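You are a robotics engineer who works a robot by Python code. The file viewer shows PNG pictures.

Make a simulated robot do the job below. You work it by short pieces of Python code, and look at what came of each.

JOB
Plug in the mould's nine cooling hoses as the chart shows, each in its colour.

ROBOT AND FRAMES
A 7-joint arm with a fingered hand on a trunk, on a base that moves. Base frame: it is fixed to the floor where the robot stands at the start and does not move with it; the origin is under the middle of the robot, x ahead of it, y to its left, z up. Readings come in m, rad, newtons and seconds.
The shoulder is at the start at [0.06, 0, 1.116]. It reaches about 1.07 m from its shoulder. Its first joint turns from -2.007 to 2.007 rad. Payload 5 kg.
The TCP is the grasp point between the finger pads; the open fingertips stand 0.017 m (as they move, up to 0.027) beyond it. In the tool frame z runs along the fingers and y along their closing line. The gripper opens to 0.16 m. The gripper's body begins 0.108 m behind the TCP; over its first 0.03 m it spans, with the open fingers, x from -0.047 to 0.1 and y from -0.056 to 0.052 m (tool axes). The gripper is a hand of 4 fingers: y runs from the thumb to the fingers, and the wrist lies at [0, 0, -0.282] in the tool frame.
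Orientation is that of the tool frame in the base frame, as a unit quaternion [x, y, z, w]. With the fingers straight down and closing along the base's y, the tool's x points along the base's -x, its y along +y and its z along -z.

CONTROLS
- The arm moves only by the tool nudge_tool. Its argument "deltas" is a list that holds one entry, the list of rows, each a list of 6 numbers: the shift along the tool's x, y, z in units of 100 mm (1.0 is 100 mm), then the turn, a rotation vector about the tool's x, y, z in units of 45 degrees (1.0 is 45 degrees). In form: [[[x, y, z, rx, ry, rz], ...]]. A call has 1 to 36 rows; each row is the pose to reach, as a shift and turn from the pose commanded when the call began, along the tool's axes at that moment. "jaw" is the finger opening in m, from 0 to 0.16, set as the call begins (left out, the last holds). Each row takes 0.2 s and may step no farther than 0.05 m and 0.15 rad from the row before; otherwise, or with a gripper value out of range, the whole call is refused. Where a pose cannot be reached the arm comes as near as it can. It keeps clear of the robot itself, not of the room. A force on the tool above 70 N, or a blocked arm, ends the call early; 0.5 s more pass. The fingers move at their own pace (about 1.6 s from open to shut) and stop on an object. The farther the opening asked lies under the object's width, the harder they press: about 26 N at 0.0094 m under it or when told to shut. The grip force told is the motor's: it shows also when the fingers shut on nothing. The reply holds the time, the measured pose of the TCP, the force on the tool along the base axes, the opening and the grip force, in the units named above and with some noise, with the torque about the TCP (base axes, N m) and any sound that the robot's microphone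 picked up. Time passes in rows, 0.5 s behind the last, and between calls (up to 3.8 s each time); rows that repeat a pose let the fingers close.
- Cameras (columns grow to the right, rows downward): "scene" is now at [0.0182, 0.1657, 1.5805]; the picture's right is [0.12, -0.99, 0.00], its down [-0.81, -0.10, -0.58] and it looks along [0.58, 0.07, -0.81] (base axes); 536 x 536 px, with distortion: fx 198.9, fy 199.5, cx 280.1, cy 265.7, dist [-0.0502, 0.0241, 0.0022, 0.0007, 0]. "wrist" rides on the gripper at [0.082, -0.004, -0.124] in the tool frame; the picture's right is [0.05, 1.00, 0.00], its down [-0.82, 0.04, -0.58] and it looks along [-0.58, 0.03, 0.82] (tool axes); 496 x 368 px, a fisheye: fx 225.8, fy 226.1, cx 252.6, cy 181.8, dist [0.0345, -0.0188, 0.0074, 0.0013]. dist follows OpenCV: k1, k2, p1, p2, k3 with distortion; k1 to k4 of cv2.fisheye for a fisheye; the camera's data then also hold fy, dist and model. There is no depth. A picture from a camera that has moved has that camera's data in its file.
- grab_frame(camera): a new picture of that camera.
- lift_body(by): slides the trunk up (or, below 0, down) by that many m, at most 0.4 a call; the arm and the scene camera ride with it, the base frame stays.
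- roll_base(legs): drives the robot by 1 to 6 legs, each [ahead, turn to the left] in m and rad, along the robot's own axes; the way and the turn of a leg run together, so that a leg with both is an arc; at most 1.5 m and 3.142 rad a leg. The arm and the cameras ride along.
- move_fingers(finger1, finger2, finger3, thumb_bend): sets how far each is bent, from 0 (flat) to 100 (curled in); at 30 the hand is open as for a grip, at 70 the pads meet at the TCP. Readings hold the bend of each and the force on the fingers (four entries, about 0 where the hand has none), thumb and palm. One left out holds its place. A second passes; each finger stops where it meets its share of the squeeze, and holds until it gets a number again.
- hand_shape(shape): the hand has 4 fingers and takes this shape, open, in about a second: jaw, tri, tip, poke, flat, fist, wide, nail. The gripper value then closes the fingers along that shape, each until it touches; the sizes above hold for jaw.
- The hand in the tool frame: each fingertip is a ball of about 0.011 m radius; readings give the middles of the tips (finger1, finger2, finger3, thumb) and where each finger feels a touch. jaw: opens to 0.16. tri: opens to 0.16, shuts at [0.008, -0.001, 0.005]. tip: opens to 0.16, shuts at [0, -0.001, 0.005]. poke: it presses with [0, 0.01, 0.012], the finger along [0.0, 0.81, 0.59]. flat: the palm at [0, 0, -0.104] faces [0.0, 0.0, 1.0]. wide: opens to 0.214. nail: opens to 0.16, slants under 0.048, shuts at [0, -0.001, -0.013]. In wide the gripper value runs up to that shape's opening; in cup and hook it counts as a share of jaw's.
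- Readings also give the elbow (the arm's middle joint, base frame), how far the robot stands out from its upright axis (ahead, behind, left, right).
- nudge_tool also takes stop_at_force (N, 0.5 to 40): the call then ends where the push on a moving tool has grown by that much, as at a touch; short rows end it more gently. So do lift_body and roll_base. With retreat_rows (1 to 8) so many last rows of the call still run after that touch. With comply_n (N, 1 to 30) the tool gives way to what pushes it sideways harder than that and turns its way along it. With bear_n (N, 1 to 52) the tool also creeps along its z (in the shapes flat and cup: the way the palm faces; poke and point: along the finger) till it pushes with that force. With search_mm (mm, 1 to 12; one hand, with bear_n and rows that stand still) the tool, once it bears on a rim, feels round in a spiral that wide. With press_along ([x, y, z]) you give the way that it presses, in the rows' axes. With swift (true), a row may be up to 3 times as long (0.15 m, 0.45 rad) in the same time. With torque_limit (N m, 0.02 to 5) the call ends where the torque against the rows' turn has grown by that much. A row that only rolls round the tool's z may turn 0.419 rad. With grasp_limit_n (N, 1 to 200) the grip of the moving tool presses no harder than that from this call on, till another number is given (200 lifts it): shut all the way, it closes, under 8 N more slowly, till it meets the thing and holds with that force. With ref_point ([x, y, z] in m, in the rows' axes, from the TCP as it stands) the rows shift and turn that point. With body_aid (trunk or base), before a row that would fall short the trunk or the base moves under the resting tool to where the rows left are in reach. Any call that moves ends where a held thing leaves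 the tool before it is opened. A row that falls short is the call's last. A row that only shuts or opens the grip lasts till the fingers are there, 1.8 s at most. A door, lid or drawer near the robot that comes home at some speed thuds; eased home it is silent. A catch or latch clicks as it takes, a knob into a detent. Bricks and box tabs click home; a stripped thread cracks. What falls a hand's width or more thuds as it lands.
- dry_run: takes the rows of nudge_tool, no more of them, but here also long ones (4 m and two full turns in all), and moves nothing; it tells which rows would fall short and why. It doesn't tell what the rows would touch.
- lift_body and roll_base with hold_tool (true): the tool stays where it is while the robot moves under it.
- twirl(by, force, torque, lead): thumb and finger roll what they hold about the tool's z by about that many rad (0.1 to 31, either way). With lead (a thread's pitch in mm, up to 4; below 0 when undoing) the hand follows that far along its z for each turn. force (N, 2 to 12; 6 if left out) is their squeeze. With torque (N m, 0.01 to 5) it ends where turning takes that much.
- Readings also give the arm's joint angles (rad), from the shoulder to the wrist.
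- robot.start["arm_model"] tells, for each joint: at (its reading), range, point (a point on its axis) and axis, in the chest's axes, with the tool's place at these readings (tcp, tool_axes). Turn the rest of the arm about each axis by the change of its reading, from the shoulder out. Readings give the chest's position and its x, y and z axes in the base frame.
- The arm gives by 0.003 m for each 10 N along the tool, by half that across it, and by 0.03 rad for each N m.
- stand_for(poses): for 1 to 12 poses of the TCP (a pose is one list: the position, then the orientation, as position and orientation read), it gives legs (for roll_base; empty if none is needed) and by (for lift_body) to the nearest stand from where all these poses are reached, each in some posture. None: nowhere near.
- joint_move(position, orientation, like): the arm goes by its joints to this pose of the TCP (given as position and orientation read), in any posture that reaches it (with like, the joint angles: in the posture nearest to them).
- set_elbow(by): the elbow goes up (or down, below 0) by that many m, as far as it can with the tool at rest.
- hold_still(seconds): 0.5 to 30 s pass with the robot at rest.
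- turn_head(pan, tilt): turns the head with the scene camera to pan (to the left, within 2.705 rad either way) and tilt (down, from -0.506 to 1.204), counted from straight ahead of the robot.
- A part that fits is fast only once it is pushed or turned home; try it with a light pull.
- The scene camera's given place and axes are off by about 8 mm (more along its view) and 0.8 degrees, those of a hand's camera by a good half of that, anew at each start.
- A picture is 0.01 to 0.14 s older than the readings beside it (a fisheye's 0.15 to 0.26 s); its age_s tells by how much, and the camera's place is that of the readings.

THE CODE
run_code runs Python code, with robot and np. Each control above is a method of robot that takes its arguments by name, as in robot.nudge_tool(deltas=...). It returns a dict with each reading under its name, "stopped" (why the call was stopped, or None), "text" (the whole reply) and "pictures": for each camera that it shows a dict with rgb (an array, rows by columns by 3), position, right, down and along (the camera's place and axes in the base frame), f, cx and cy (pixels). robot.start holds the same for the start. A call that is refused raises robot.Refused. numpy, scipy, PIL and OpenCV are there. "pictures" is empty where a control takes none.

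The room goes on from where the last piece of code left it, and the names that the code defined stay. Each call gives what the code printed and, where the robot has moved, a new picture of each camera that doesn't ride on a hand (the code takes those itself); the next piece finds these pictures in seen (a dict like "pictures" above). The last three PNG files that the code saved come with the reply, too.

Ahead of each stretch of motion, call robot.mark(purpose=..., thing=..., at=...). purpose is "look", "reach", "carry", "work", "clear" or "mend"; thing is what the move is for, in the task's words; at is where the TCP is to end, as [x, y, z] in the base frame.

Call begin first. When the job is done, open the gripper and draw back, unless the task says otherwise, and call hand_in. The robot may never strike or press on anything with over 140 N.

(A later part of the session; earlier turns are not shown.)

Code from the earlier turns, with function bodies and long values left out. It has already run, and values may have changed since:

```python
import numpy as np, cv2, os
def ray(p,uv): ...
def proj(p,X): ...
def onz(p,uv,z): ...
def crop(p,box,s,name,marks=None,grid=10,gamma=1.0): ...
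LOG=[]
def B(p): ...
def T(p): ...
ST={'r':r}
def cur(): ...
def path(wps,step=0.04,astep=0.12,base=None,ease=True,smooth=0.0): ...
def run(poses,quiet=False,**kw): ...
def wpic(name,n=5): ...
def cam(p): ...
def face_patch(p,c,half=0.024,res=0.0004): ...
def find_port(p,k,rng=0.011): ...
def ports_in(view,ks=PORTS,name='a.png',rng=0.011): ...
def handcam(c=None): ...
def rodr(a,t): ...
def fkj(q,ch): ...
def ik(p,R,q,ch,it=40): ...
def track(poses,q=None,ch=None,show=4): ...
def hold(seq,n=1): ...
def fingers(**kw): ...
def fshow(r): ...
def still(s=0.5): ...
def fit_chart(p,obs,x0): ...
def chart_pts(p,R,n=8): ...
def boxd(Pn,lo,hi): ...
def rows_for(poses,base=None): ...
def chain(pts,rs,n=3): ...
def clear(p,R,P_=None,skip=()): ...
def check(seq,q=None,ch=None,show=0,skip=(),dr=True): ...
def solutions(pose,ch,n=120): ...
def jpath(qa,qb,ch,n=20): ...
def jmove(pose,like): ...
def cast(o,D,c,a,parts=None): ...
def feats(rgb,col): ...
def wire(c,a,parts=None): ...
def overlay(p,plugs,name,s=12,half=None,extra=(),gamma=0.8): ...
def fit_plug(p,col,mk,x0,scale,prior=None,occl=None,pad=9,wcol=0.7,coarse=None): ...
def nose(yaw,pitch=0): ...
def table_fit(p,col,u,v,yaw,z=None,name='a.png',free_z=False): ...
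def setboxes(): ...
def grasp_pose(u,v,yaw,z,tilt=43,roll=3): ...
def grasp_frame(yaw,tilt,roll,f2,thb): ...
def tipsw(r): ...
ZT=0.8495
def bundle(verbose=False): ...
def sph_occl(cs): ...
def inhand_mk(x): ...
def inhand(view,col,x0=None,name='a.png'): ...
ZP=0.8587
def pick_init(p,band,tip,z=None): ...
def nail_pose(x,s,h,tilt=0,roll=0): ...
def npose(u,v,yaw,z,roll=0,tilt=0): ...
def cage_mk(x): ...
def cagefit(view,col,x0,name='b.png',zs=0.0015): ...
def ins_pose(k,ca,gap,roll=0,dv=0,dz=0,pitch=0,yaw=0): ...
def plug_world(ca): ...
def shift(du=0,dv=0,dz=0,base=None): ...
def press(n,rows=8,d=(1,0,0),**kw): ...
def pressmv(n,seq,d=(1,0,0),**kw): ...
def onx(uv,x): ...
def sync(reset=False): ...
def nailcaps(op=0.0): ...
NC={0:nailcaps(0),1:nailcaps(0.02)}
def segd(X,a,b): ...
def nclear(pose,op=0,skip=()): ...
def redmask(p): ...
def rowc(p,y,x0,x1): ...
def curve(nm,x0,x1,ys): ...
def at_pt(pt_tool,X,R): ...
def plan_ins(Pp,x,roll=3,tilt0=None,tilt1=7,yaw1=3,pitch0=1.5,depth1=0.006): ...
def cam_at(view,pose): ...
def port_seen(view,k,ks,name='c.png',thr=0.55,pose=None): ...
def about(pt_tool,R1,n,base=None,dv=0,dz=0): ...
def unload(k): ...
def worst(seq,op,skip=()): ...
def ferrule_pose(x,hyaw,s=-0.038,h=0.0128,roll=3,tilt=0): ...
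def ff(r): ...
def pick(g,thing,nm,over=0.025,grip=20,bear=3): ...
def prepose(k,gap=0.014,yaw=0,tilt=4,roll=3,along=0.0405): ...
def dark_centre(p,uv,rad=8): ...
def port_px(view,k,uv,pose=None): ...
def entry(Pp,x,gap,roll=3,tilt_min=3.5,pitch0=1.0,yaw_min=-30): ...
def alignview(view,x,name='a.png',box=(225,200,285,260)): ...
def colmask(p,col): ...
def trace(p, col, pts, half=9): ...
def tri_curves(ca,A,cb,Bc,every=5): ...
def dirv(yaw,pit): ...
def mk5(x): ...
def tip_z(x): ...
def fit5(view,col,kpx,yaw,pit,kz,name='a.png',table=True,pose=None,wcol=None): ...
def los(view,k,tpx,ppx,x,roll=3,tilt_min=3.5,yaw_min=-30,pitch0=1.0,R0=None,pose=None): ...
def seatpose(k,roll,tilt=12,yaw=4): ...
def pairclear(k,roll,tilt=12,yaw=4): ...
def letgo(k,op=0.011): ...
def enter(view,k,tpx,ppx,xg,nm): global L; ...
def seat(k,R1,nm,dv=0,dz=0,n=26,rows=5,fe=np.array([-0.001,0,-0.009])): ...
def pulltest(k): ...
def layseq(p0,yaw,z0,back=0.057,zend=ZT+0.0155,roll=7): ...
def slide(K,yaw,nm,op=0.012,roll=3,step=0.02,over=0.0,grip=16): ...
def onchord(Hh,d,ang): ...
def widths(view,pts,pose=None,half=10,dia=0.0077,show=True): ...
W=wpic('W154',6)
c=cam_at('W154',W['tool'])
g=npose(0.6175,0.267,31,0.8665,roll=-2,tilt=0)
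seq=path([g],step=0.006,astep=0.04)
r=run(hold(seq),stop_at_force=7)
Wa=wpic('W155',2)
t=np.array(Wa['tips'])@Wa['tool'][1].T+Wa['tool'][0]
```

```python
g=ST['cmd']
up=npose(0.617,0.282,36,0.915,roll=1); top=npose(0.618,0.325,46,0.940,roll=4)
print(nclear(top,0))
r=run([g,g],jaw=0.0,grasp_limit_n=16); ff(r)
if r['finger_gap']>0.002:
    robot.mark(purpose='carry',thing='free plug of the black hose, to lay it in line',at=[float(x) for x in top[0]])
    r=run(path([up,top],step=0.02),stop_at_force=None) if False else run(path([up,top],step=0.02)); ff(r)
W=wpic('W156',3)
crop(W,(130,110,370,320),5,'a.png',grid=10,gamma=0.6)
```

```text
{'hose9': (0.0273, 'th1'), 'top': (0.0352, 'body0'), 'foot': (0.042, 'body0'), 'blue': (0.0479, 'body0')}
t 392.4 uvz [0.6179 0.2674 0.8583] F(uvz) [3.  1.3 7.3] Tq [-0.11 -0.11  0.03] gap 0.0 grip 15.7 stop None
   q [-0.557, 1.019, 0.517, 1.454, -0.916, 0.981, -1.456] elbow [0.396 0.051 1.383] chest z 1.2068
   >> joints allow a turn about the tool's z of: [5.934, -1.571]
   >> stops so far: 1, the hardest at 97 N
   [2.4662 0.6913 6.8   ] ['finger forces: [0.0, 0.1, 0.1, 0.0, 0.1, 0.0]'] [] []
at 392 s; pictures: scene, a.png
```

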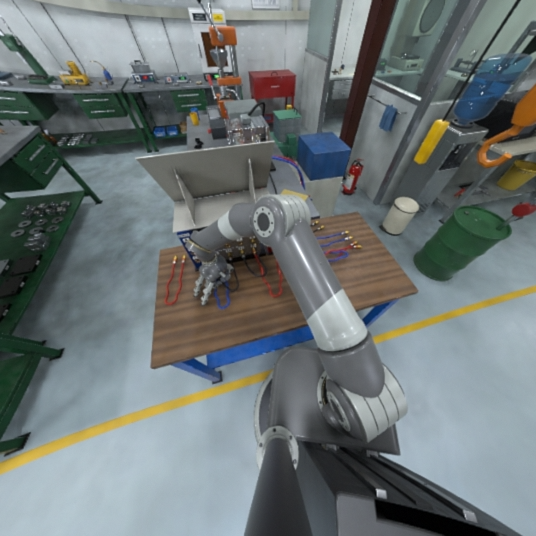

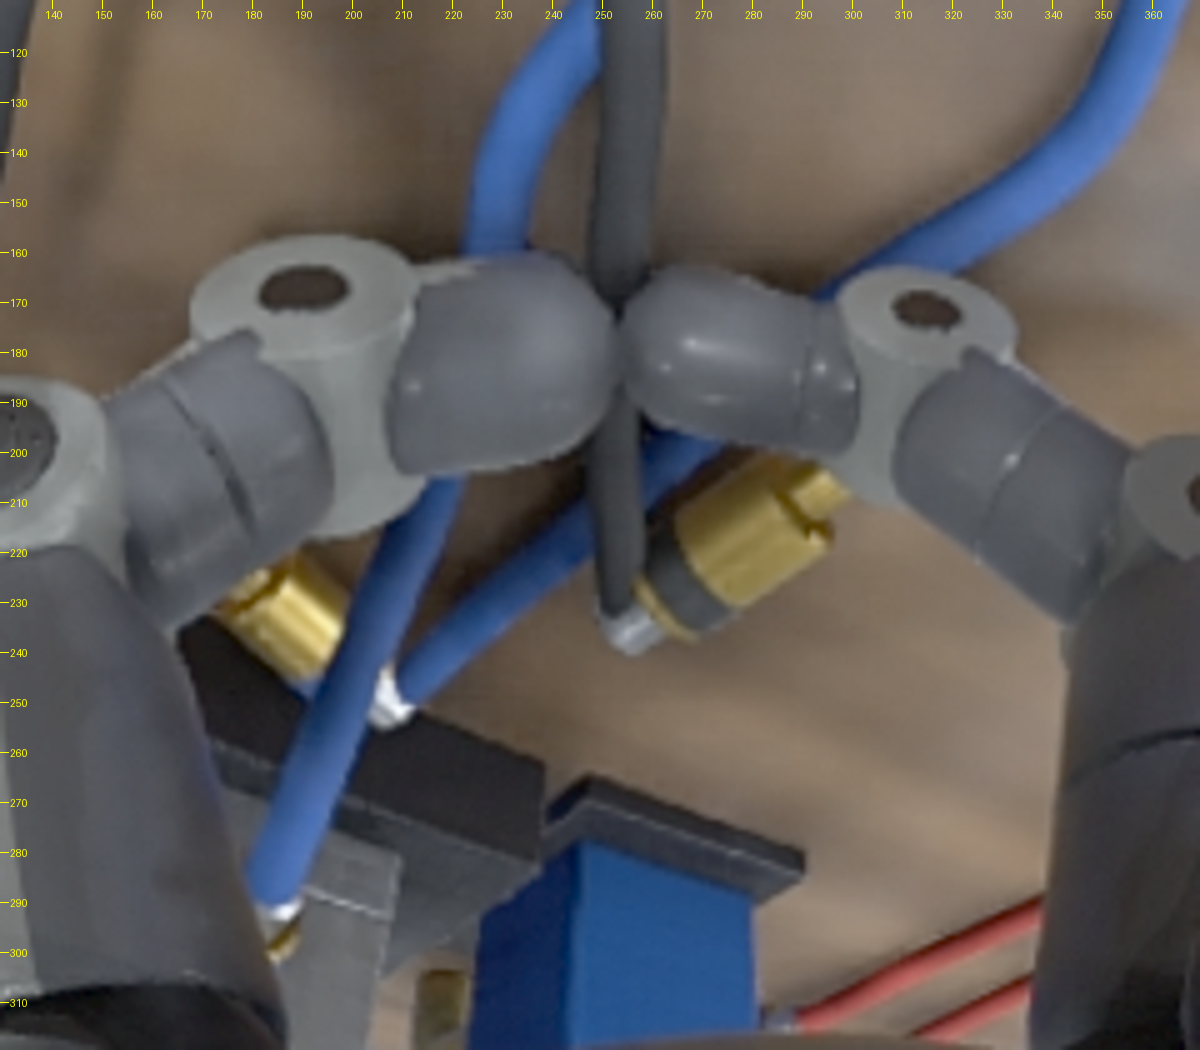

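```python
import re
for t in LOG:
    d=dict(l.split(': ',1) for l in t.split('\n') if ': ' in l)
    try:
        tm=float(d['time'])
        if tm>120 and d.get('shape')=='nail' and float(d['grasp_force'])>5:
            p=T(np.array(eval(d['position'])))
            print(tm,p.round(3),'gap',d['finger_gap'],'g',d['grasp_force'],d['finger forces'],'T' if any(k.startswith('touch') for k in d) else '-')
    except Exception as e: pass
```

```text
127.7 [0.661 0.055 0.852] gap 0.0 g 9.5 [1.4, 0.1, 0.0, 0.0, 0.0, 0.0] T
130.0 [0.627 0.085 0.904] gap 0.0 g 9.9 [0.0, 0.1, 0.1, 0.1, 0.0, 0.1] -
140.8 [0.62  0.12  0.856] gap 0.0 g 9.7 [3.7, 0.0, 1.0, 0.1, 0.1, 0.0] T
144.6 [0.665 0.131 0.85 ] gap 0.0036 g 19.6 [3.2, 7.7, 2.7, 0.0, 6.2, 0.0] T
146.5 [0.661 0.082 0.904] gap 0.0032 g 8.6 [0.0, 4.9, 0.0, 0.1, 3.4, 0.0] T
148.5 [0.679 0.08  0.9  ] gap 0.0033 g 15.3 [0.1, 6.9, 0.0, 0.0, 5.2, 0.1] T
149.9 [0.678 0.081 0.904] gap 0.0025 g 14.0 [0.0, 6.1, 0.0, 0.0, 5.0, 0.1] T
151.4 [0.685 0.08  0.905] gap 0.0025 g 18.7 [0.1, 6.4, 0.0, 0.0, 5.2, 0.0] T
153.2 [0.693 0.081 0.905] gap 0.0021 g 25.1 [0.1, 14.0, 0.1, 0.1, 18.0, 0.1] T
154.3 [0.691 0.081 0.906] gap 0.0008 g 24.8 [0.1, 5.7, 0.0, 0.1, 8.4, 0.1] T
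162.6 [0.47  0.457 0.86 ] gap 0.0004 g 19.5 [0.1, 3.9, 0.4, 0.1, 3.4, 0.0] T
165.7 [0.665 0.145 0.901] gap 0.0001 g 19.9 [0.0, 4.2, 0.0, 0.0, 3.5, 0.0] T
166.9 [0.678 0.145 0.899] gap 0.0001 g 20.2 [0.0, 6.3, 0.1, 0.0, 6.1, 0.0] T
168.7 [0.684 0.145 0.902] gap 0.0001 g 20.2 [0.0, 5.7, 0.1, 0.0, 5.1, 0.0] T
170.2 [0.692 0.145 0.904] gap 0.0001 g 24.9 [0.0, 10.7, 0.0, 0.0, 13.6, 0.0] T
171.9 [0.691 0.143 0.905] gap 0.0001 g 25.1 [0.1, 8.8, 0.0, 0.0, 6.9, 0.0] T
176.1 [0.688 0.145 0.904] gap 0.0023 g 6.2 [0.1, 0.0, 0.0, 0.0, 0.5, 0.1] T
184.3 [0.603 0.099 0.854] gap 0.0 g 18.2 [0.0, 0.1, 0.0, 0.0, 0.0, 0.1] -
185.9 [0.59  0.105 0.898] gap 0.0 g 18.4 [0.0, 0.1, 0.0, 0.0, 0.0, 0.0] -
189.9 [0.548 0.331 0.939] gap 0.0 g 18.1 [0.0, 0.1, 0.1, 0.0, 0.0, 0.1] -
214.6 [0.6   0.354 0.902] gap 0.0019 g 5.2 [0.0, 0.0, 0.0, 0.0, 0.0, 0.1] -
219.8 [0.599 0.307 0.853] gap 0.0013 g 20.2 [0.0, 0.0, 0.0, 0.0, 0.1, 0.1] -
223.0 [0.6   0.318 0.852] gap 0.0001 g 20.0 [0.0, 0.0, 0.0, 0.1, 0.0, 0.0] -
230.1 [0.643 0.213 0.905] gap 0.0016 g 7.5 [0.0, 0.1, 0.0, 0.1, 0.0, 0.0] -
234.0 [0.627 0.175 0.87 ] gap 0.0019 g 10.2 [0.1, 0.0, 0.1, 0.0, 1.1, 0.1] T
238.8 [0.638 0.197 0.87 ] gap 0.0045 g 9.1 [0.1, 5.7, 0.0, 0.0, 7.9, 0.0] T
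240.7 [0.628 0.185 0.905] gap 0.0045 g 8.5 [0.0, 6.0, 0.1, 0.0, 6.8, 0.1] T
243.5 [0.668 0.084 0.964] gap 0.0026 g 8.5 [0.0, 6.1, 0.0, 0.0, 8.2, 0.1] T
245.9 [0.682 0.082 0.964] gap 0.0017 g 20.1 [0.0, 11.6, 0.0, 0.1, 15.4, 0.0] T
246.9 [0.68  0.083 0.969] gap 0.0016 g 20.4 [0.1, 10.5, 0.0, 0.0, 13.5, 0.0] T
248.6 [0.688 0.085 0.965] gap 0.0016 g 19.8 [0.0, 13.5, 0.1, 0.0, 15.8, 0.0] T
250.1 [0.691 0.086 0.965] gap 0.0017 g 22.4 [0.0, 24.1, 0.0, 0.0, 17.4, 0.1] T
251.8 [0.697 0.084 0.966] gap 0.002 g 25.1 [0.0, 27.3, 0.0, 0.0, 23.0, 0.1] T
252.9 [0.694 0.083 0.967] gap 0.0021 g 10.6 [0.0, 8.5, 0.1, 0.1, 6.9, 0.0] T
261.7 [ 0.524 -0.312  0.855] gap 0.0019 g 19.9 [0.1, 6.8, 0.1, 0.1, 9.8, 0.0] T
265.2 [ 0.482 -0.207  1.102] gap 0.0 g 16.8 [0.0, 0.0, 0.0, 0.1, 0.1, 0.0] -
270.9 [ 0.508 -0.316  0.854] gap 0.0038 g 8.2 [0.0, 0.5, 0.0, 0.0, 4.2, 0.1] T
277.9 [ 0.441 -0.06   0.908] gap 0.0 g 11.9 [0.1, 9.3, 0.1, 0.1, 8.2, 0.1] T
279.7 [ 0.43  -0.041  0.856] gap 0.0 g 20.6 [3.4, 15.6, 5.5, 0.1, 13.9, 0.1] T
283.7 [ 0.43  -0.038  0.849] gap 0.0062 g 18.4 [1.0, 12.3, 1.4, 0.1, 12.7, 0.0] T
287.6 [0.461 0.401 0.904] gap 0.0051 g 8.2 [0.0, 7.9, 0.0, 0.0, 7.5, 0.1] T
291.6 [0.668 0.359 0.901] gap 0.0041 g 18.1 [0.0, 12.6, 0.0, 0.0, 12.4, 0.0] T
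293.1 [0.667 0.263 0.901] gap 0.0033 g 8.1 [0.0, 6.4, 0.0, 0.0, 6.4, 0.0] T
294.1 [0.676 0.261 0.907] gap 0.0033 g 8.2 [0.0, 6.3, 0.0, 0.0, 6.4, 0.0] T
295.6 [0.686 0.263 0.902] gap 0.0033 g 18.0 [0.0, 12.7, 0.0, 0.0, 12.3, 0.1] T
297.4 [0.698 0.262 0.905] gap 0.0033 g 24.8 [0.0, 20.2, 0.1, 0.0, 24.0, 0.1] T
298.5 [0.697 0.261 0.906] gap 0.0027 g 10.3 [0.0, 10.1, 0.0, 0.0, 8.2, 0.0] T
308.7 [ 0.431 -0.517  0.85 ] gap 0.0063 g 12.6 [0.1, 0.8, 0.0, 0.0, 1.7, 0.0] T
316.6 [ 0.418 -0.12   0.898] gap 0.0013 g 8.5 [0.1, 4.4, 0.0, 0.1, 4.7, 0.0] T
326.3 [0.662 0.205 0.9  ] gap 0.0 g 18.4 [0.0, 14.4, 0.1, 0.1, 12.9, 0.0] T
327.8 [0.671 0.202 0.91 ] gap 0.0 g 17.6 [0.0, 14.4, 0.0, 0.0, 12.7, 0.1] T
330.1 [0.68  0.202 0.907] gap 0.0 g 18.2 [0.1, 13.4, 0.0, 0.1, 10.8, 0.1] T
332.0 [0.693 0.204 0.911] gap 0.0 g 24.9 [0.1, 20.4, 0.0, 0.0, 25.6, 0.0] T
333.0 [0.691 0.203 0.912] gap 0.0 g 11.0 [0.0, 9.5, 0.0, 0.0, 9.1, 0.0] T
340.1 [0.574 0.247 0.848] gap 0.0039 g 15.3 [0.0, 0.0, 0.0, 0.0, 3.2, 0.1] T
342.1 [0.54  0.155 0.861] gap 0.0028 g 15.1 [0.0, 0.1, 0.0, 0.1, 0.1, 0.1] -
344.3 [0.469 0.217 0.92 ] gap 0.0026 g 15.2 [0.1, 0.1, 0.1, 0.0, 0.0, 0.0] -
348.3 [0.503 0.171 0.852] gap 0.0026 g 15.1 [0.9, 0.0, 0.9, 0.1, 0.1, 0.1] T
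351.1 [0.464 0.211 0.848] gap 0.0001 g 16.2 [0.1, 0.1, 0.0, 0.0, 0.1, 0.0] -
369.1 [0.611 0.273 0.883] gap 0.0 g 8.8 [0.1, 0.0, 0.1, 0.0, 0.0, 0.1] -
376.2 [0.615 0.273 0.865] gap 0.0 g 14.8 [0.0, 0.0, 0.1, 0.1, 0.0, 0.0] -
383.5 [0.551 0.237 0.889] gap 0.0003 g 14.5 [0.0, 0.0, 0.1, 0.0, 0.1, 0.1] -
392.4 [0.618 0.267 0.858] gap 0.0 g 15.7 [0.0, 0.1, 0.1, 0.0, 0.1, 0.0] -
at 392 s; pictures: none, as the robot has not moved
```

```python
up0=npose(0.6175,0.269,31,0.885,roll=0); up=npose(0.616,0.285,35,0.922,roll=1)
robot.mark(purpose='carry',thing='free plug of the black hose, to lay it in line',at=[float(x) for x in up[0]])
r=run(path([up0,up],step=0.014)); ff(r)
W=wpic('W157',3)
crop(W,(130,90,370,300),5,'a.png',grid=10,gamma=0.6)
```

```text
t 394.0 uvz [0.6147 0.2869 0.9109] F(uvz) [-0.7 -0.3 -0.8] Tq [ 0.    0.01 -0.01] gap 0.0 grip 15.4 stop None
   q [-0.524, 0.965, 0.59, 1.428, -0.876, 1.093, -1.613] elbow [0.383 0.037 1.401] chest z 1.2068
   >> joints allow a turn about the tool's z of: [6.109, -1.396]
   >> stops so far: 1, the hardest at 97 N
   [-0.6556 -0.2649 -0.8   ] ['finger forces: [0.0, 0.1, 0.1, 0.1, 0.0, 0.0]'] [] []
at 395 s; pictures: scene, a.png
```

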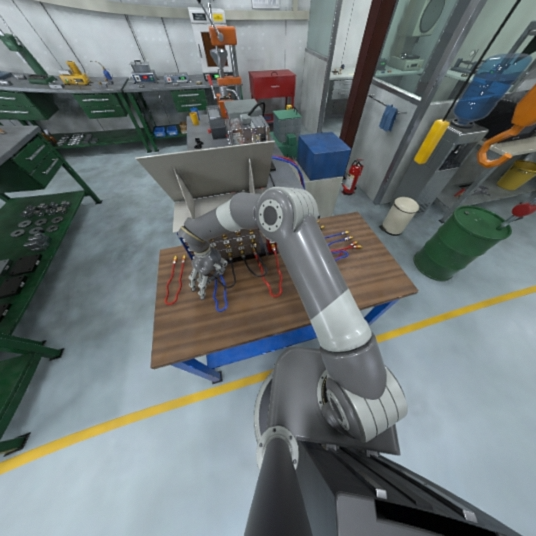

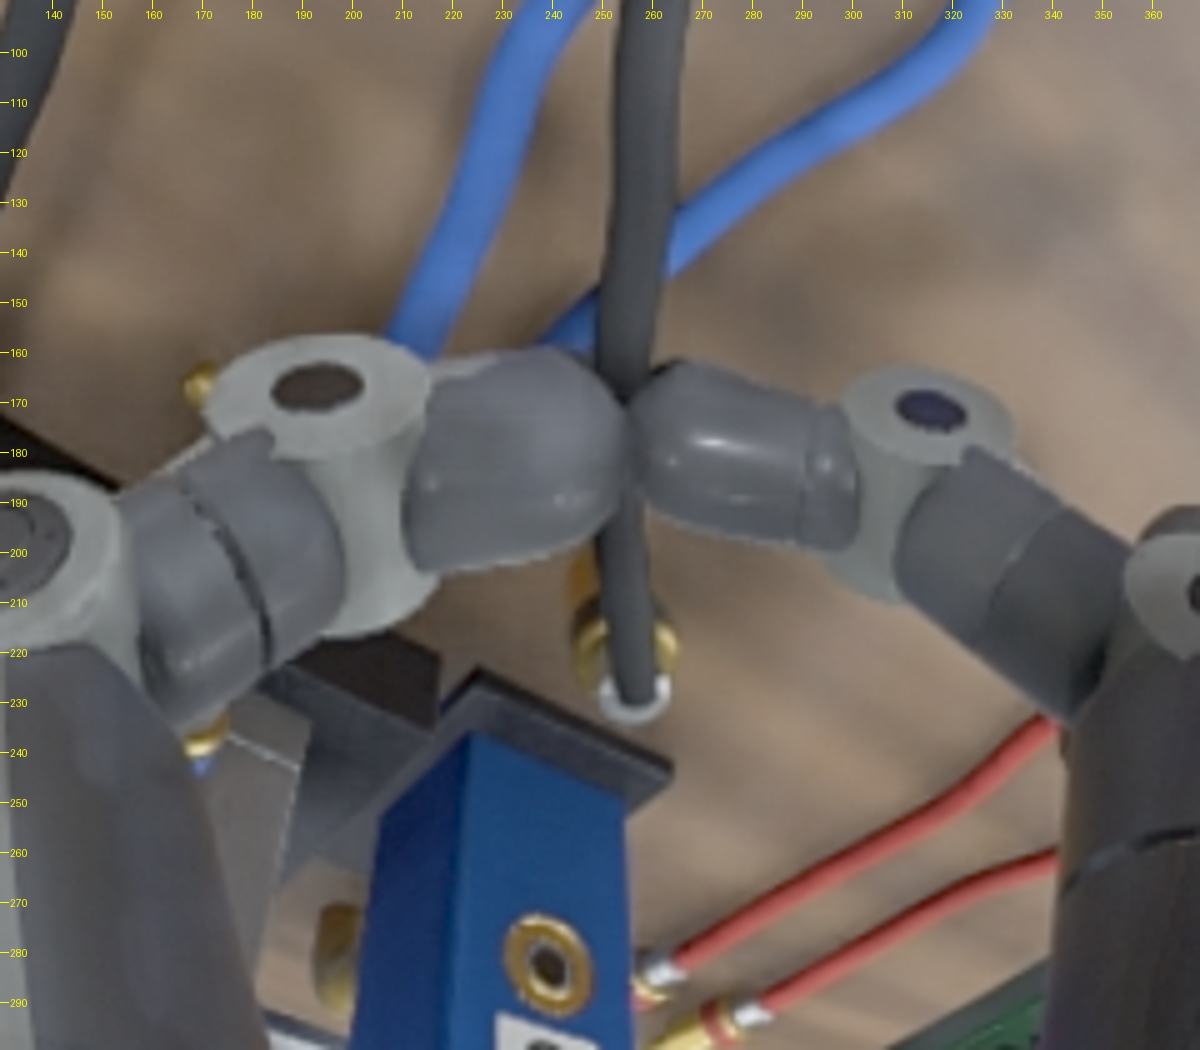

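```python
c=cam_at('W157',W['tool']); d=ray(c,np.array([256.5,229.]))
pin=T(W['tool'][0]+W['tool'][1]@np.array([0,-0.001,-0.002])); print('pinch',pin)
for dist in (0.165,0.17,0.175,0.18,0.185):
    K=T(c['position']+d*dist); print(dist,K.round(4),'D',np.linalg.norm(K-pin).round(4),'nose px if hanging',proj(c,B(K-np.array([0,0,0.0366]))[None]).round(1))
x=fit5('W157','black',(256.5,229),215,-85,0.905,table=False)
crop(W,(225,180,285,245),14,'b.png',grid=5,gamma=0.6)
```

```text
pinch [0.6153 0.2861 0.9129]
0.165 [0.6471 0.3134 0.9238] D 0.0433 nose px if hanging [[254.9 197.3]]
0.17 [0.6499 0.3157 0.9204] D 0.0462 nose px if hanging [[254.9 198.1]]
0.175 [0.6527 0.3181 0.917 ] D 0.0494 nose px if hanging [[255.  198.8]]
0.18 [0.6555 0.3204 0.9136] D 0.0529 nose px if hanging [[255.  199.6]]
0.185 [0.6584 0.3228 0.9102] D 0.0566 nose px if hanging [[255.  200.2]]
kink [0.6703 0.3141 0.9029] yaw 222.4 pitch -86.8 cost 98 tipz 0.8522 in tool [-0.0612 -0.0097  0.0073] axis [ 0.05 -0.03  1.  ]
at 395 s; pictures: a.png, b.png
```

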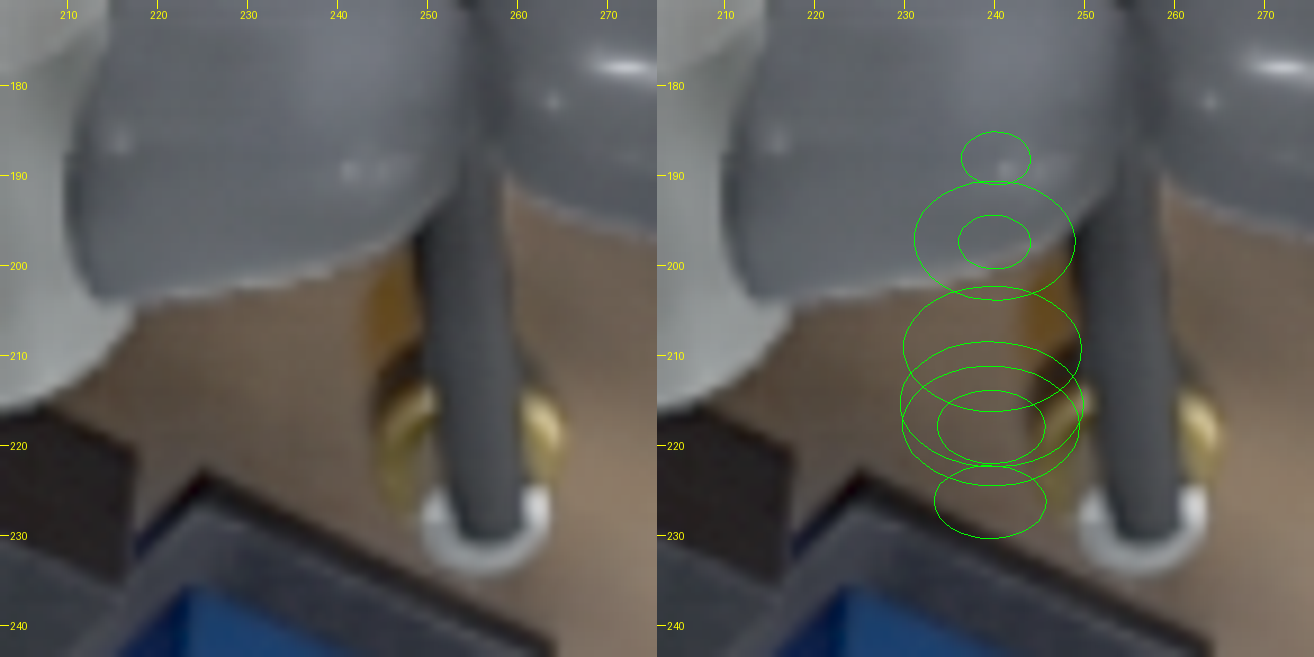

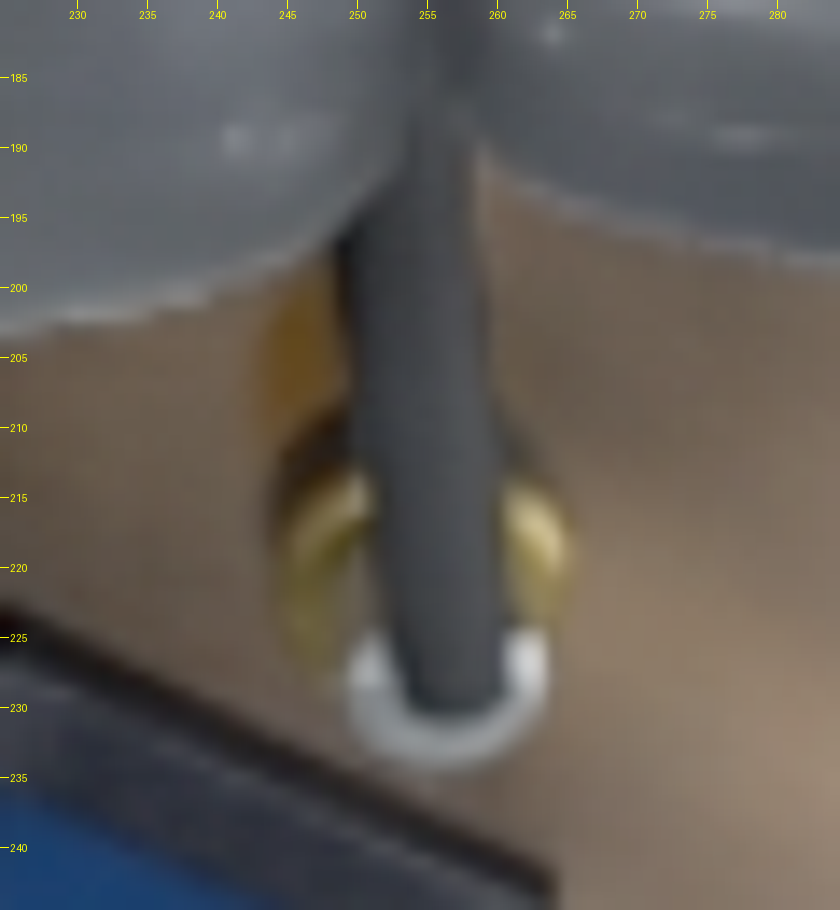

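```python
K1=np.array([0.634,0.326]); h=np.array([np.cos(np.radians(55)),np.sin(np.radians(55))]); off=0.055*np.array([np.cos(np.radians(45)),np.sin(np.radians(45))])
def kp(s,z,roll=3): 
    q=K1+s*h-off; return npose(q[0],q[1],42,z+0.010,roll=roll)
seqA=path([kp(0.060,0.917)],step=0.014)
seqB=[kp(0.058,0.912),kp(0.052,0.906),kp(0.044,0.901),kp(0.035,0.896),kp(0.026,0.891),kp(0.017,0.886),kp(0.009,0.881),kp(0.003,0.876),kp(0.0,0.872)]
seq=seqA+[seqA[-1]]+seqB
print(nclear(seqA[-1],0),nclear(seqB[-1],0))
if check(seq):
    r=run(hold(seq)); ff(r)
    W=wpic('W158',3)
    crop(W,(130,110,370,320),5,'a.png',grid=10,gamma=0.6)
```

```text
{'top': (0.0279, 'body0'), 'hose9': (0.0289, 'th1'), 'blue': (0.037, 'body0'), 'plug9': (0.0414, 'th2')} {'hose9': (0.0024, 'th1'), 'table': (0.0151, 'f10'), 'hose10': (0.0174, 'th2'), 'plug9': (0.0484, 'th2')}
rows 15 ik err 0.000 limit margin 1.08 max dq 0.05 min clear (0.0023, 'table', 'th') row 14 end (0.0023, 'table', 'th') q [-0.5   1.02  0.61  1.48 -0.89  1.   -1.67] elbow [0.4  0.03 1.38]
  dry: every row is in reach
t 401.1 uvz [0.5921 0.2888 0.8701] F(uvz) [0.5 1.  1.4] Tq [-0.09 -0.01  0.06] gap 0.0 grip 15.8 stop None
   q [-0.504, 1.009, 0.602, 1.492, -0.88, 0.99, -1.669] elbow [0.393 0.032 1.387] chest z 1.2068
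   >> joints allow a turn about the tool's z of: [6.109, -1.396]
   >> stops so far: 1, the hardest at 97 N
   [0.5219 0.9735 1.4   ] ['finger forces: [0.0, 0.1, 0.0, 0.0, 0.0, 0.0]'] [] []
at 401 s; pictures: scene, a.png
```

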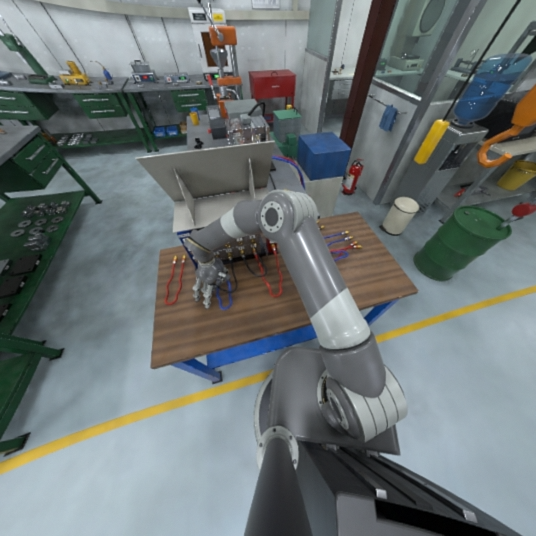

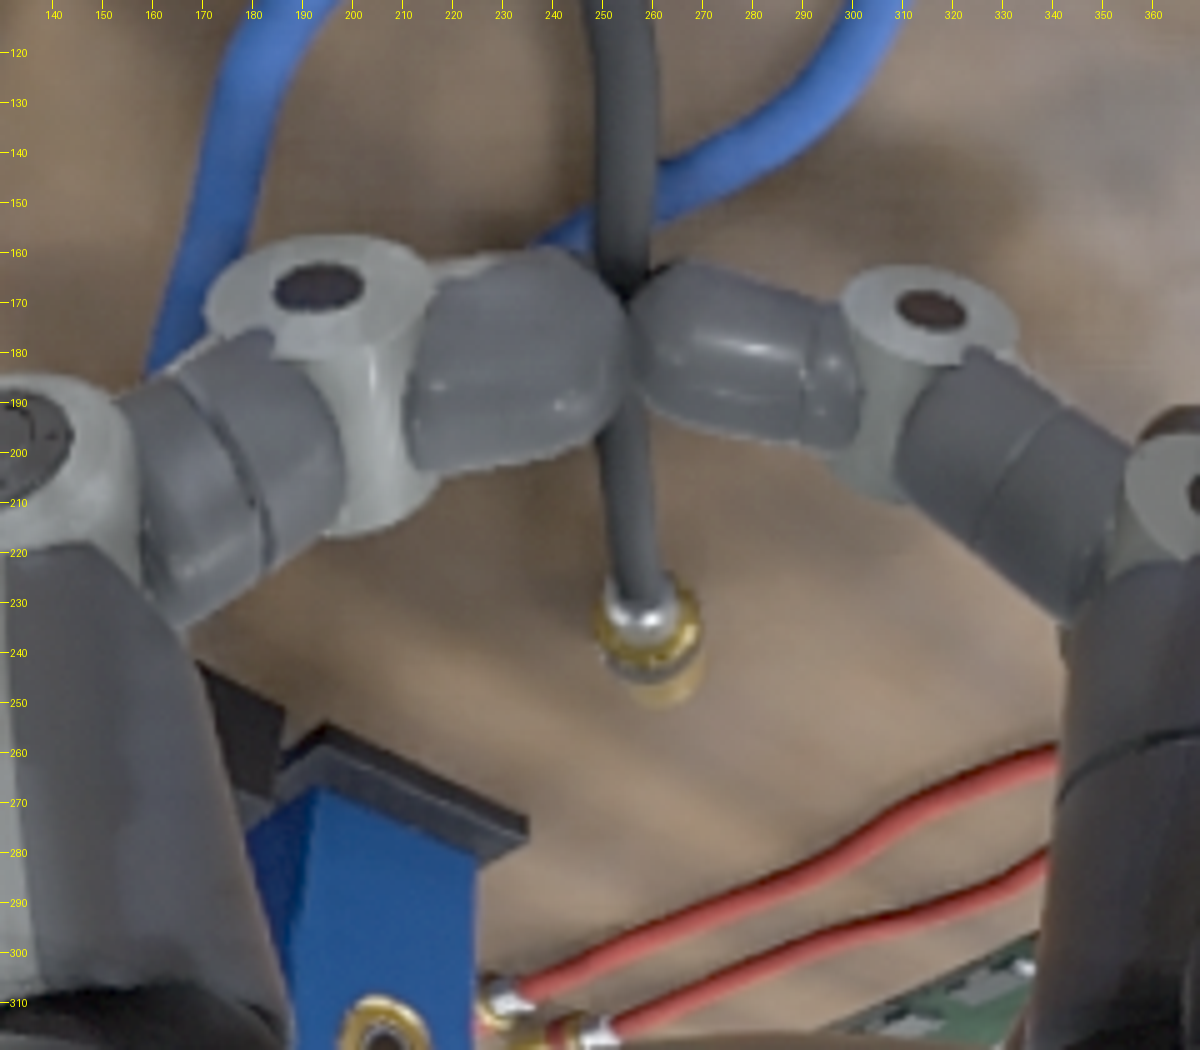

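```python
x=fit5('W158','black',(257.5,228),50,-20,0.872)
```

```text
kink [0.6282 0.3278 0.8744] yaw 53.3 pitch -26.2 cost 37 tipz 0.8485 in tool [-0.0529  0.0052 -0.004 ] axis [-0.88  0.15  0.45]
at 401 s; pictures: a.png
```

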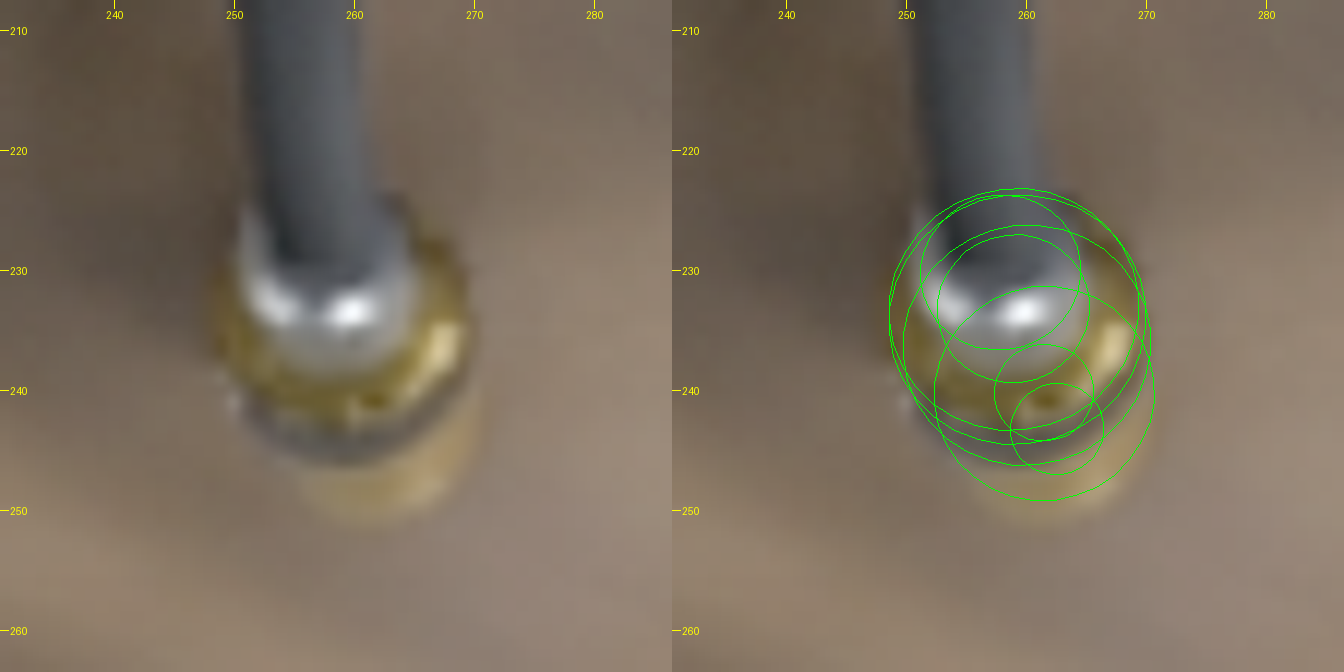

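```python
g=npose(0.6195,0.3165,52,0.873,roll=4)
s0=ST['cmd']; seq=[s0]+path([g],step=0.018)
print(nclear(g,0))
robot.mark(purpose='reach',thing='ferrule of the black hose\'s free plug',at=[float(x) for x in g[0]])
r=run(seq,jaw=0.016); ff(r)
W=wpic('W159',4)
crop(W,(170,110,340,270),6,'b.png',grid=10,gamma=0.6)
```

```text
{'hose9': (-0.005, 'th2'), 'table': (0.008, 'f10'), 'plug9': (0.0149, 'th2'), 'mould': (0.0452, 'body0')}
t 403.2 uvz [0.618  0.3186 0.8642] F(uvz) [-3.5 -0.6  2.7] Tq [-0.16 -0.33 -0.22] gap 0.0175 grip 0.1 stop None
   q [-0.557, 1.105, 0.616, 1.316, -0.916, 1.093, -1.883] elbow [0.41  0.055 1.354] chest z 1.2068
   >> joints allow a turn about the tool's z of: [6.283, -1.222]
   >> stops so far: 1, the hardest at 97 N
   [-3.5039 -0.5768  2.7   ] ['finger forces: [0.1, 0.0, 0.1, 0.0, 0.0, 0.1]'] [] []
at 403 s; pictures: scene, b.png
```

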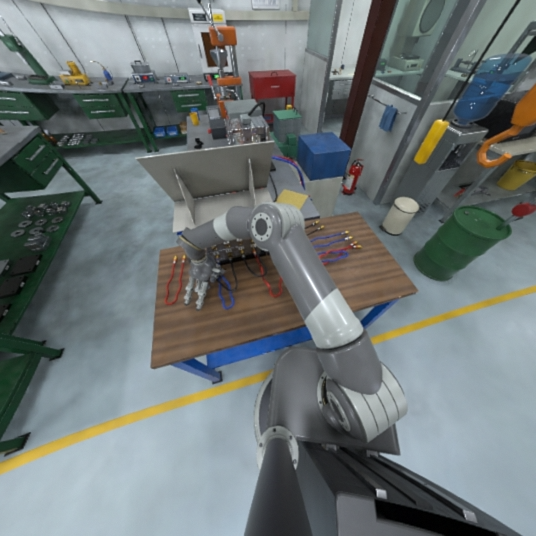

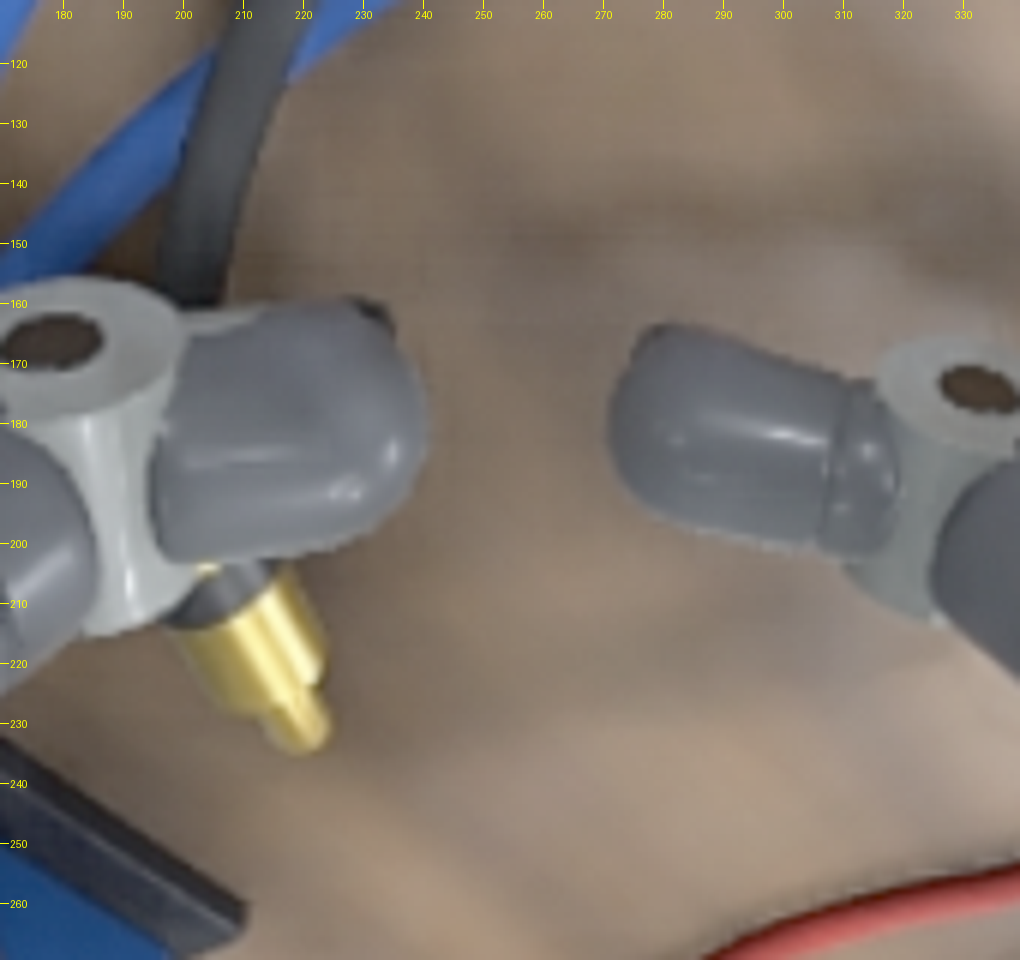

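```python
c=cam_at('W159',W['tool'])
print(pick_init(c,(208,207),(220,231)))
u0,v0,y0=pick_init(c,(208,207),(220,231))
K=np.array([u0,v0])-0.0145*np.array([np.cos(np.radians(y0)),np.sin(np.radians(y0))]); print('K',K, proj(c,B([*K,ZP])[None]))
x=fit5('W159','black',proj(c,B([*K,ZP])[None])[0],y0,0,ZP,table=False)
crop(W,(0,0,496,368),2.4,'b.png',grid=20,gamma=0.7)
t=np.array(W['tips'])@W['tool'][1].T+W['tool'][0]; print([T(q).round(4) for q in t])
for px in [(228,114),(195,132),(175,152)]: print('blue free',T(onz(c,px,ZT+0.0035)).round(4))
for z in (0.86,0.865,0.87): print('blk',z,[T(onz(c,px,z)).round(3)[:2] for px in [(212,115),(205,135),(201,158)]])
```

```text
(np.float64(0.6674952535823017), np.float64(0.32653245913294326), np.float64(67.23162623594375))
K [0.6619 0.3132] [[201.1517 192.8578]]
kink [0.6636 0.318  0.8399] yaw 61.4 pitch 15.0 cost 99 tipz 0.8410 in tool [-0.0279 -0.0373  0.0223] axis [-0.95  0.18 -0.24]
[array([0.5033, 0.3719, 0.8867]), array([0.6038, 0.3297, 0.8776]), array([0.5401, 0.4192, 0.8867]), array([0.6364, 0.3044, 0.8762])]
blue free [0.61  0.281 0.853]
blue free [0.6343 0.2769 0.853 ]
blue free [0.6553 0.2787 0.853 ]
blk 0.86 [array([0.616, 0.274]), array([0.628, 0.281]), array([0.641, 0.291])]
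blk 0.865 [array([0.615, 0.273]), array([0.626, 0.28 ]), array([0.639, 0.29 ])]
blk 0.87 [array([0.613, 0.272]), array([0.624, 0.278]), array([0.636, 0.288])]
at 403 s; pictures: a.png, b.png
```

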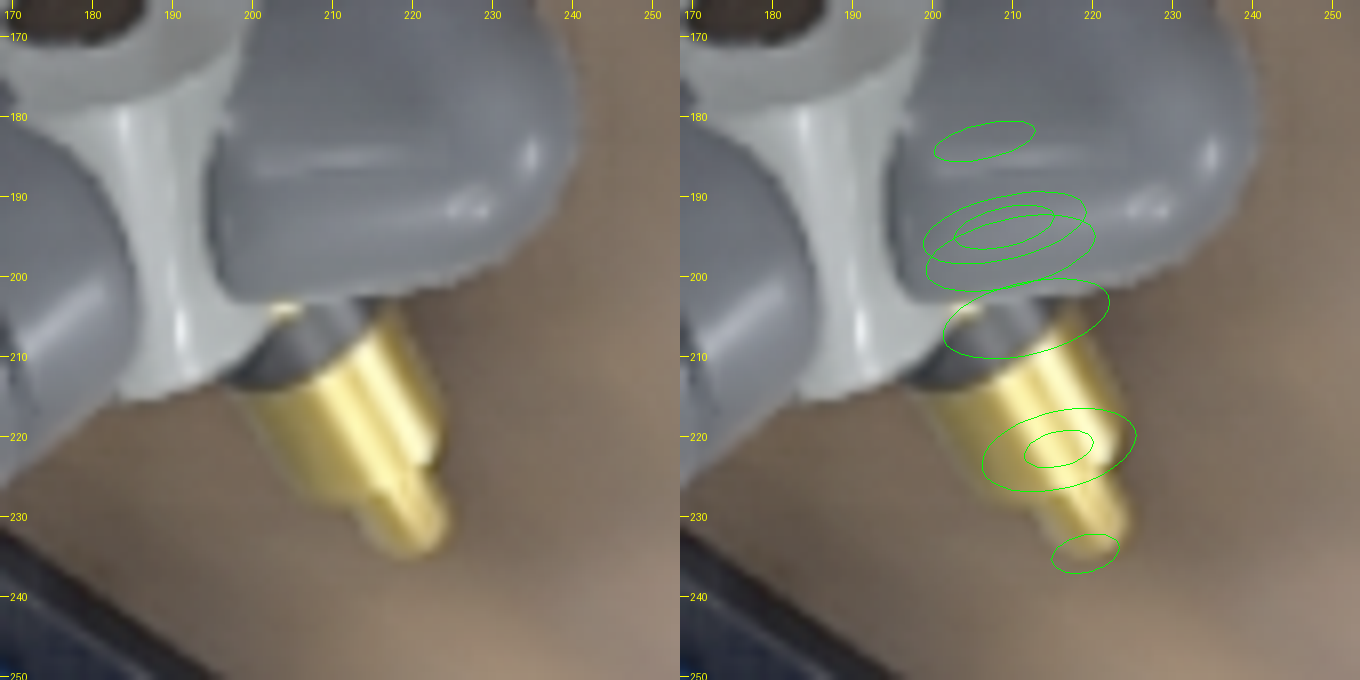

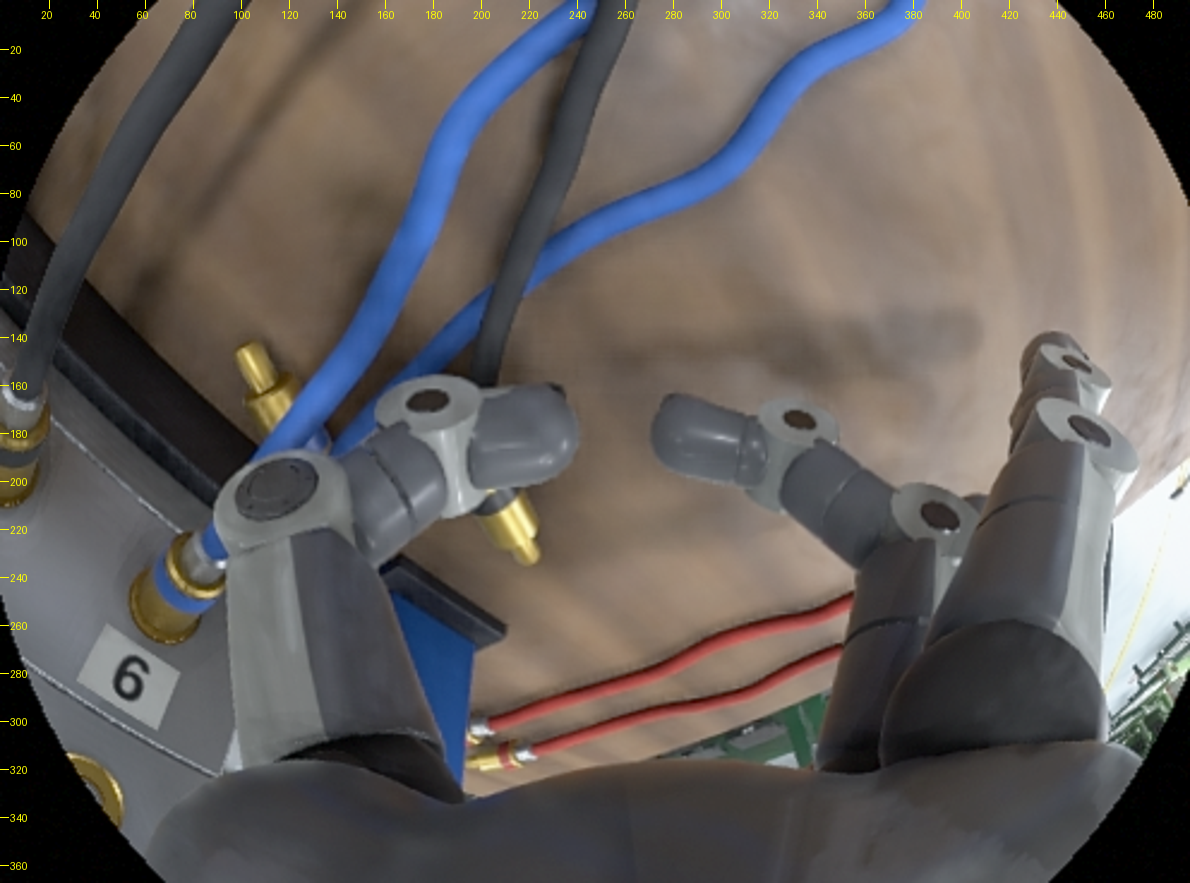

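```python
P_,R_,N_=NC[0]
print([(n,np.round(p,3).tolist(),round(float(r),4)) for p,r,n in zip(P_,R_,N_) if n.startswith('th')][::2])
print(NC.keys())
for K in [(0.661,0.312),(0.65,0.31),(0.642,0.305),(0.642,0.315),(0.63,0.30),(0.63,0.315),(0.615,0.29),(0.60,0.28)]:
    for yw in (45,60,75,90):
        o=nclear(npose(K[0],K[1],yw,ZT+0.0135,roll=0),list(NC.keys())[-1] if False else 0,skip=('table',))
        print(K,yw,{k:v[0] for k,v in list(o.items())[:3]})
print('now',nclear(cur(),0))
```

```text
[('th0', [0.0, -0.015, -0.014], 0.012), ('th0', [0.0, -0.03, -0.016], 0.012), ('th1', [0.0, -0.038, -0.017], 0.013), ('th1', [0.0, -0.046, -0.029], 0.013), ('th1', [0.0, -0.054, -0.04], 0.013), ('th1', [0.0, -0.062, -0.051], 0.013), ('th2', [0.0, -0.06, -0.057], 0.015), ('th2', [0.0, -0.056, -0.069], 0.015), ('th2', [0.0, -0.052, -0.081], 0.015), ('th2', [0.0, -0.048, -0.092], 0.015), ('th2', [0.0, -0.044, -0.104], 0.015)]
dict_keys([0, 1])
(0.661, 0.312) 45 {'plug9': -0.0131, 'hose9': -0.0084, 'mould': 0.0126}
(0.661, 0.312) 60 {'plug9': -0.0044, 'hose9': 0.0062, 'mould': 0.0066}
(0.661, 0.312) 75 {'mould': 0.0007, 'bot': 0.0066, 'plug9': 0.009}
(0.661, 0.312) 90 {'bot': 0.0053, 'mould': 0.0075, 'hose9': 0.0093}
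(0.65, 0.31) 45 {'hose9': -0.0136, 'plug9': -0.0079, 'mould': 0.0222}
(0.65, 0.31) 60 {'plug9': -0.0033, 'hose9': -0.0011, 'mould': 0.0176}
(0.65, 0.31) 75 {'plug9': 0.008, 'mould': 0.0116, 'hose9': 0.0137}
(0.65, 0.31) 90 {'mould': 0.0142, 'bot': 0.0143, 'hose9': 0.016}
(0.642, 0.305) 45 {'hose9': -0.0178, 'plug9': -0.0011, 'mould': 0.029}
(0.642, 0.305) 60 {'hose9': -0.007, 'plug9': -0.0048, 'mould': 0.0256}
(0.642, 0.305) 75 {'plug9': 0.0056, 'hose9': 0.0069, 'mould': 0.0196}
(0.642, 0.305) 90 {'plug9': 0.0192, 'mould': 0.0193, 'hose9': 0.0205}
(0.642, 0.315) 45 {'hose9': -0.0087, 'plug9': 0.0008, 'mould': 0.0314}
(0.642, 0.315) 60 {'hose9': 0.003, 'plug9': 0.0033, 'mould': 0.0256}
(0.642, 0.315) 75 {'plug9': 0.0151, 'hose9': 0.0168, 'mould': 0.02}
(0.642, 0.315) 90 {'bot': 0.0207, 'blue': 0.0226, 'mould': 0.0237}
(0.63, 0.3) 45 {'hose9': -0.0141, 'plug9': 0.0109, 'hose10': 0.0353}
(0.63, 0.3) 60 {'hose9': -0.0119, 'plug9': 0.0022, 'bot': 0.0351}
(0.63, 0.3) 75 {'hose9': 0.0017, 'plug9': 0.0055, 'bot': 0.0304}
(0.63, 0.3) 90 {'hose9': 0.0163, 'plug9': 0.0177, 'bot': 0.0288}
(0.63, 0.315) 45 {'hose9': -0.0087, 'plug9': 0.0116, 'mould': 0.0428}
(0.63, 0.315) 60 {'hose9': 0.003, 'plug9': 0.0098, 'bot': 0.0351}
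(0.63, 0.315) 75 {'hose9': 0.0167, 'plug9': 0.0183, 'bot': 0.0304}
(0.63, 0.315) 90 {'bot': 0.0288, 'hose9': 0.0313, 'plug9': 0.0319}
(0.615, 0.29) 45 {'hose9': -0.0049, 'hose10': 0.0257, 'plug9': 0.0278}
(0.615, 0.29) 60 {'hose9': -0.0158, 'plug9': 0.0161, 'hose10': 0.0378}
(0.615, 0.29) 75 {'hose9': -0.0083, 'plug9': 0.0117, 'hose10': 0.036}
(0.615, 0.29) 90 {'hose9': 0.0063, 'plug9': 0.0178, 'hose10': 0.036}
(0.6, 0.28) 45 {'hose9': 0.0048, 'hose10': 0.0159, 'plug9': 0.0453}
(0.6, 0.28) 60 {'hose9': -0.0061, 'hose10': 0.0279, 'plug9': 0.0323}
(0.6, 0.28) 75 {'hose9': -0.0177, 'plug9': 0.0243, 'hose10': 0.0387}
(0.6, 0.28) 90 {'hose9': -0.0037, 'plug9': 0.025, 'hose10': 0.0359}
now {'hose9': (-0.0056, 'th2'), 'table': (0.0108, 'f10'), 'plug9': (0.015, 'th2'), 'mould': (0.0468, 'body0')}
at 403 s; pictures: none, as the robot has not moved
```

```python
ST['cmd']=cur()
b=ST['cmd']
seq=[shift(-0.002,0,-0.003),shift(-0.005,0.0005,-0.005),shift(-0.011,0.0015,-0.005),shift(-0.017,0.0025,-0.005),shift(-0.022,0.003,-0.005),shift(-0.023,0.003,-0.003),shift(-0.023,0.003,0.004)]
hv=npose(0.625,0.298,66,0.888,roll=2)
seq+=path([hv],base=seq[-1],step=0.015)
print(nclear(hv,0))
robot.mark(purpose='mend',thing='free plug of the black hose, drawn clear of the mould',at=[float(x) for x in hv[0]])
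r=run(hold(seq),stop_at_force=9); ff(r)
W=wpic('W160',5)
crop(W,(130,90,370,290),5,'a.png',grid=10,gamma=0.6)
```

```text
{'hose9': (-0.0062, 'th1'), 'plug9': (0.0032, 'th2'), 'table': (0.0193, 'f10'), 'mould': (0.0385, 'th2')}
t 406.8 uvz [0.6197 0.2999 0.8724] F(uvz) [-4.3  1.2  1.6] Tq [-0.11 -0.17 -0.07] gap 0.0169 grip 0.0 stop None
   q [-0.518, 1.087, 0.641, 1.344, -0.96, 1.117, -2.143] elbow [0.407 0.042 1.36 ] chest z 1.2077
   >> joints allow a turn about the tool's z of: [6.283, -0.873]
   >> stops so far: 1, the hardest at 97 N
   [-4.2847  1.1669  1.6   ] ['finger forces: [0.1, 0.0, 0.0, 0.0, 0.0, 0.0]'] [] []
at 407 s; pictures: scene, a.png
```

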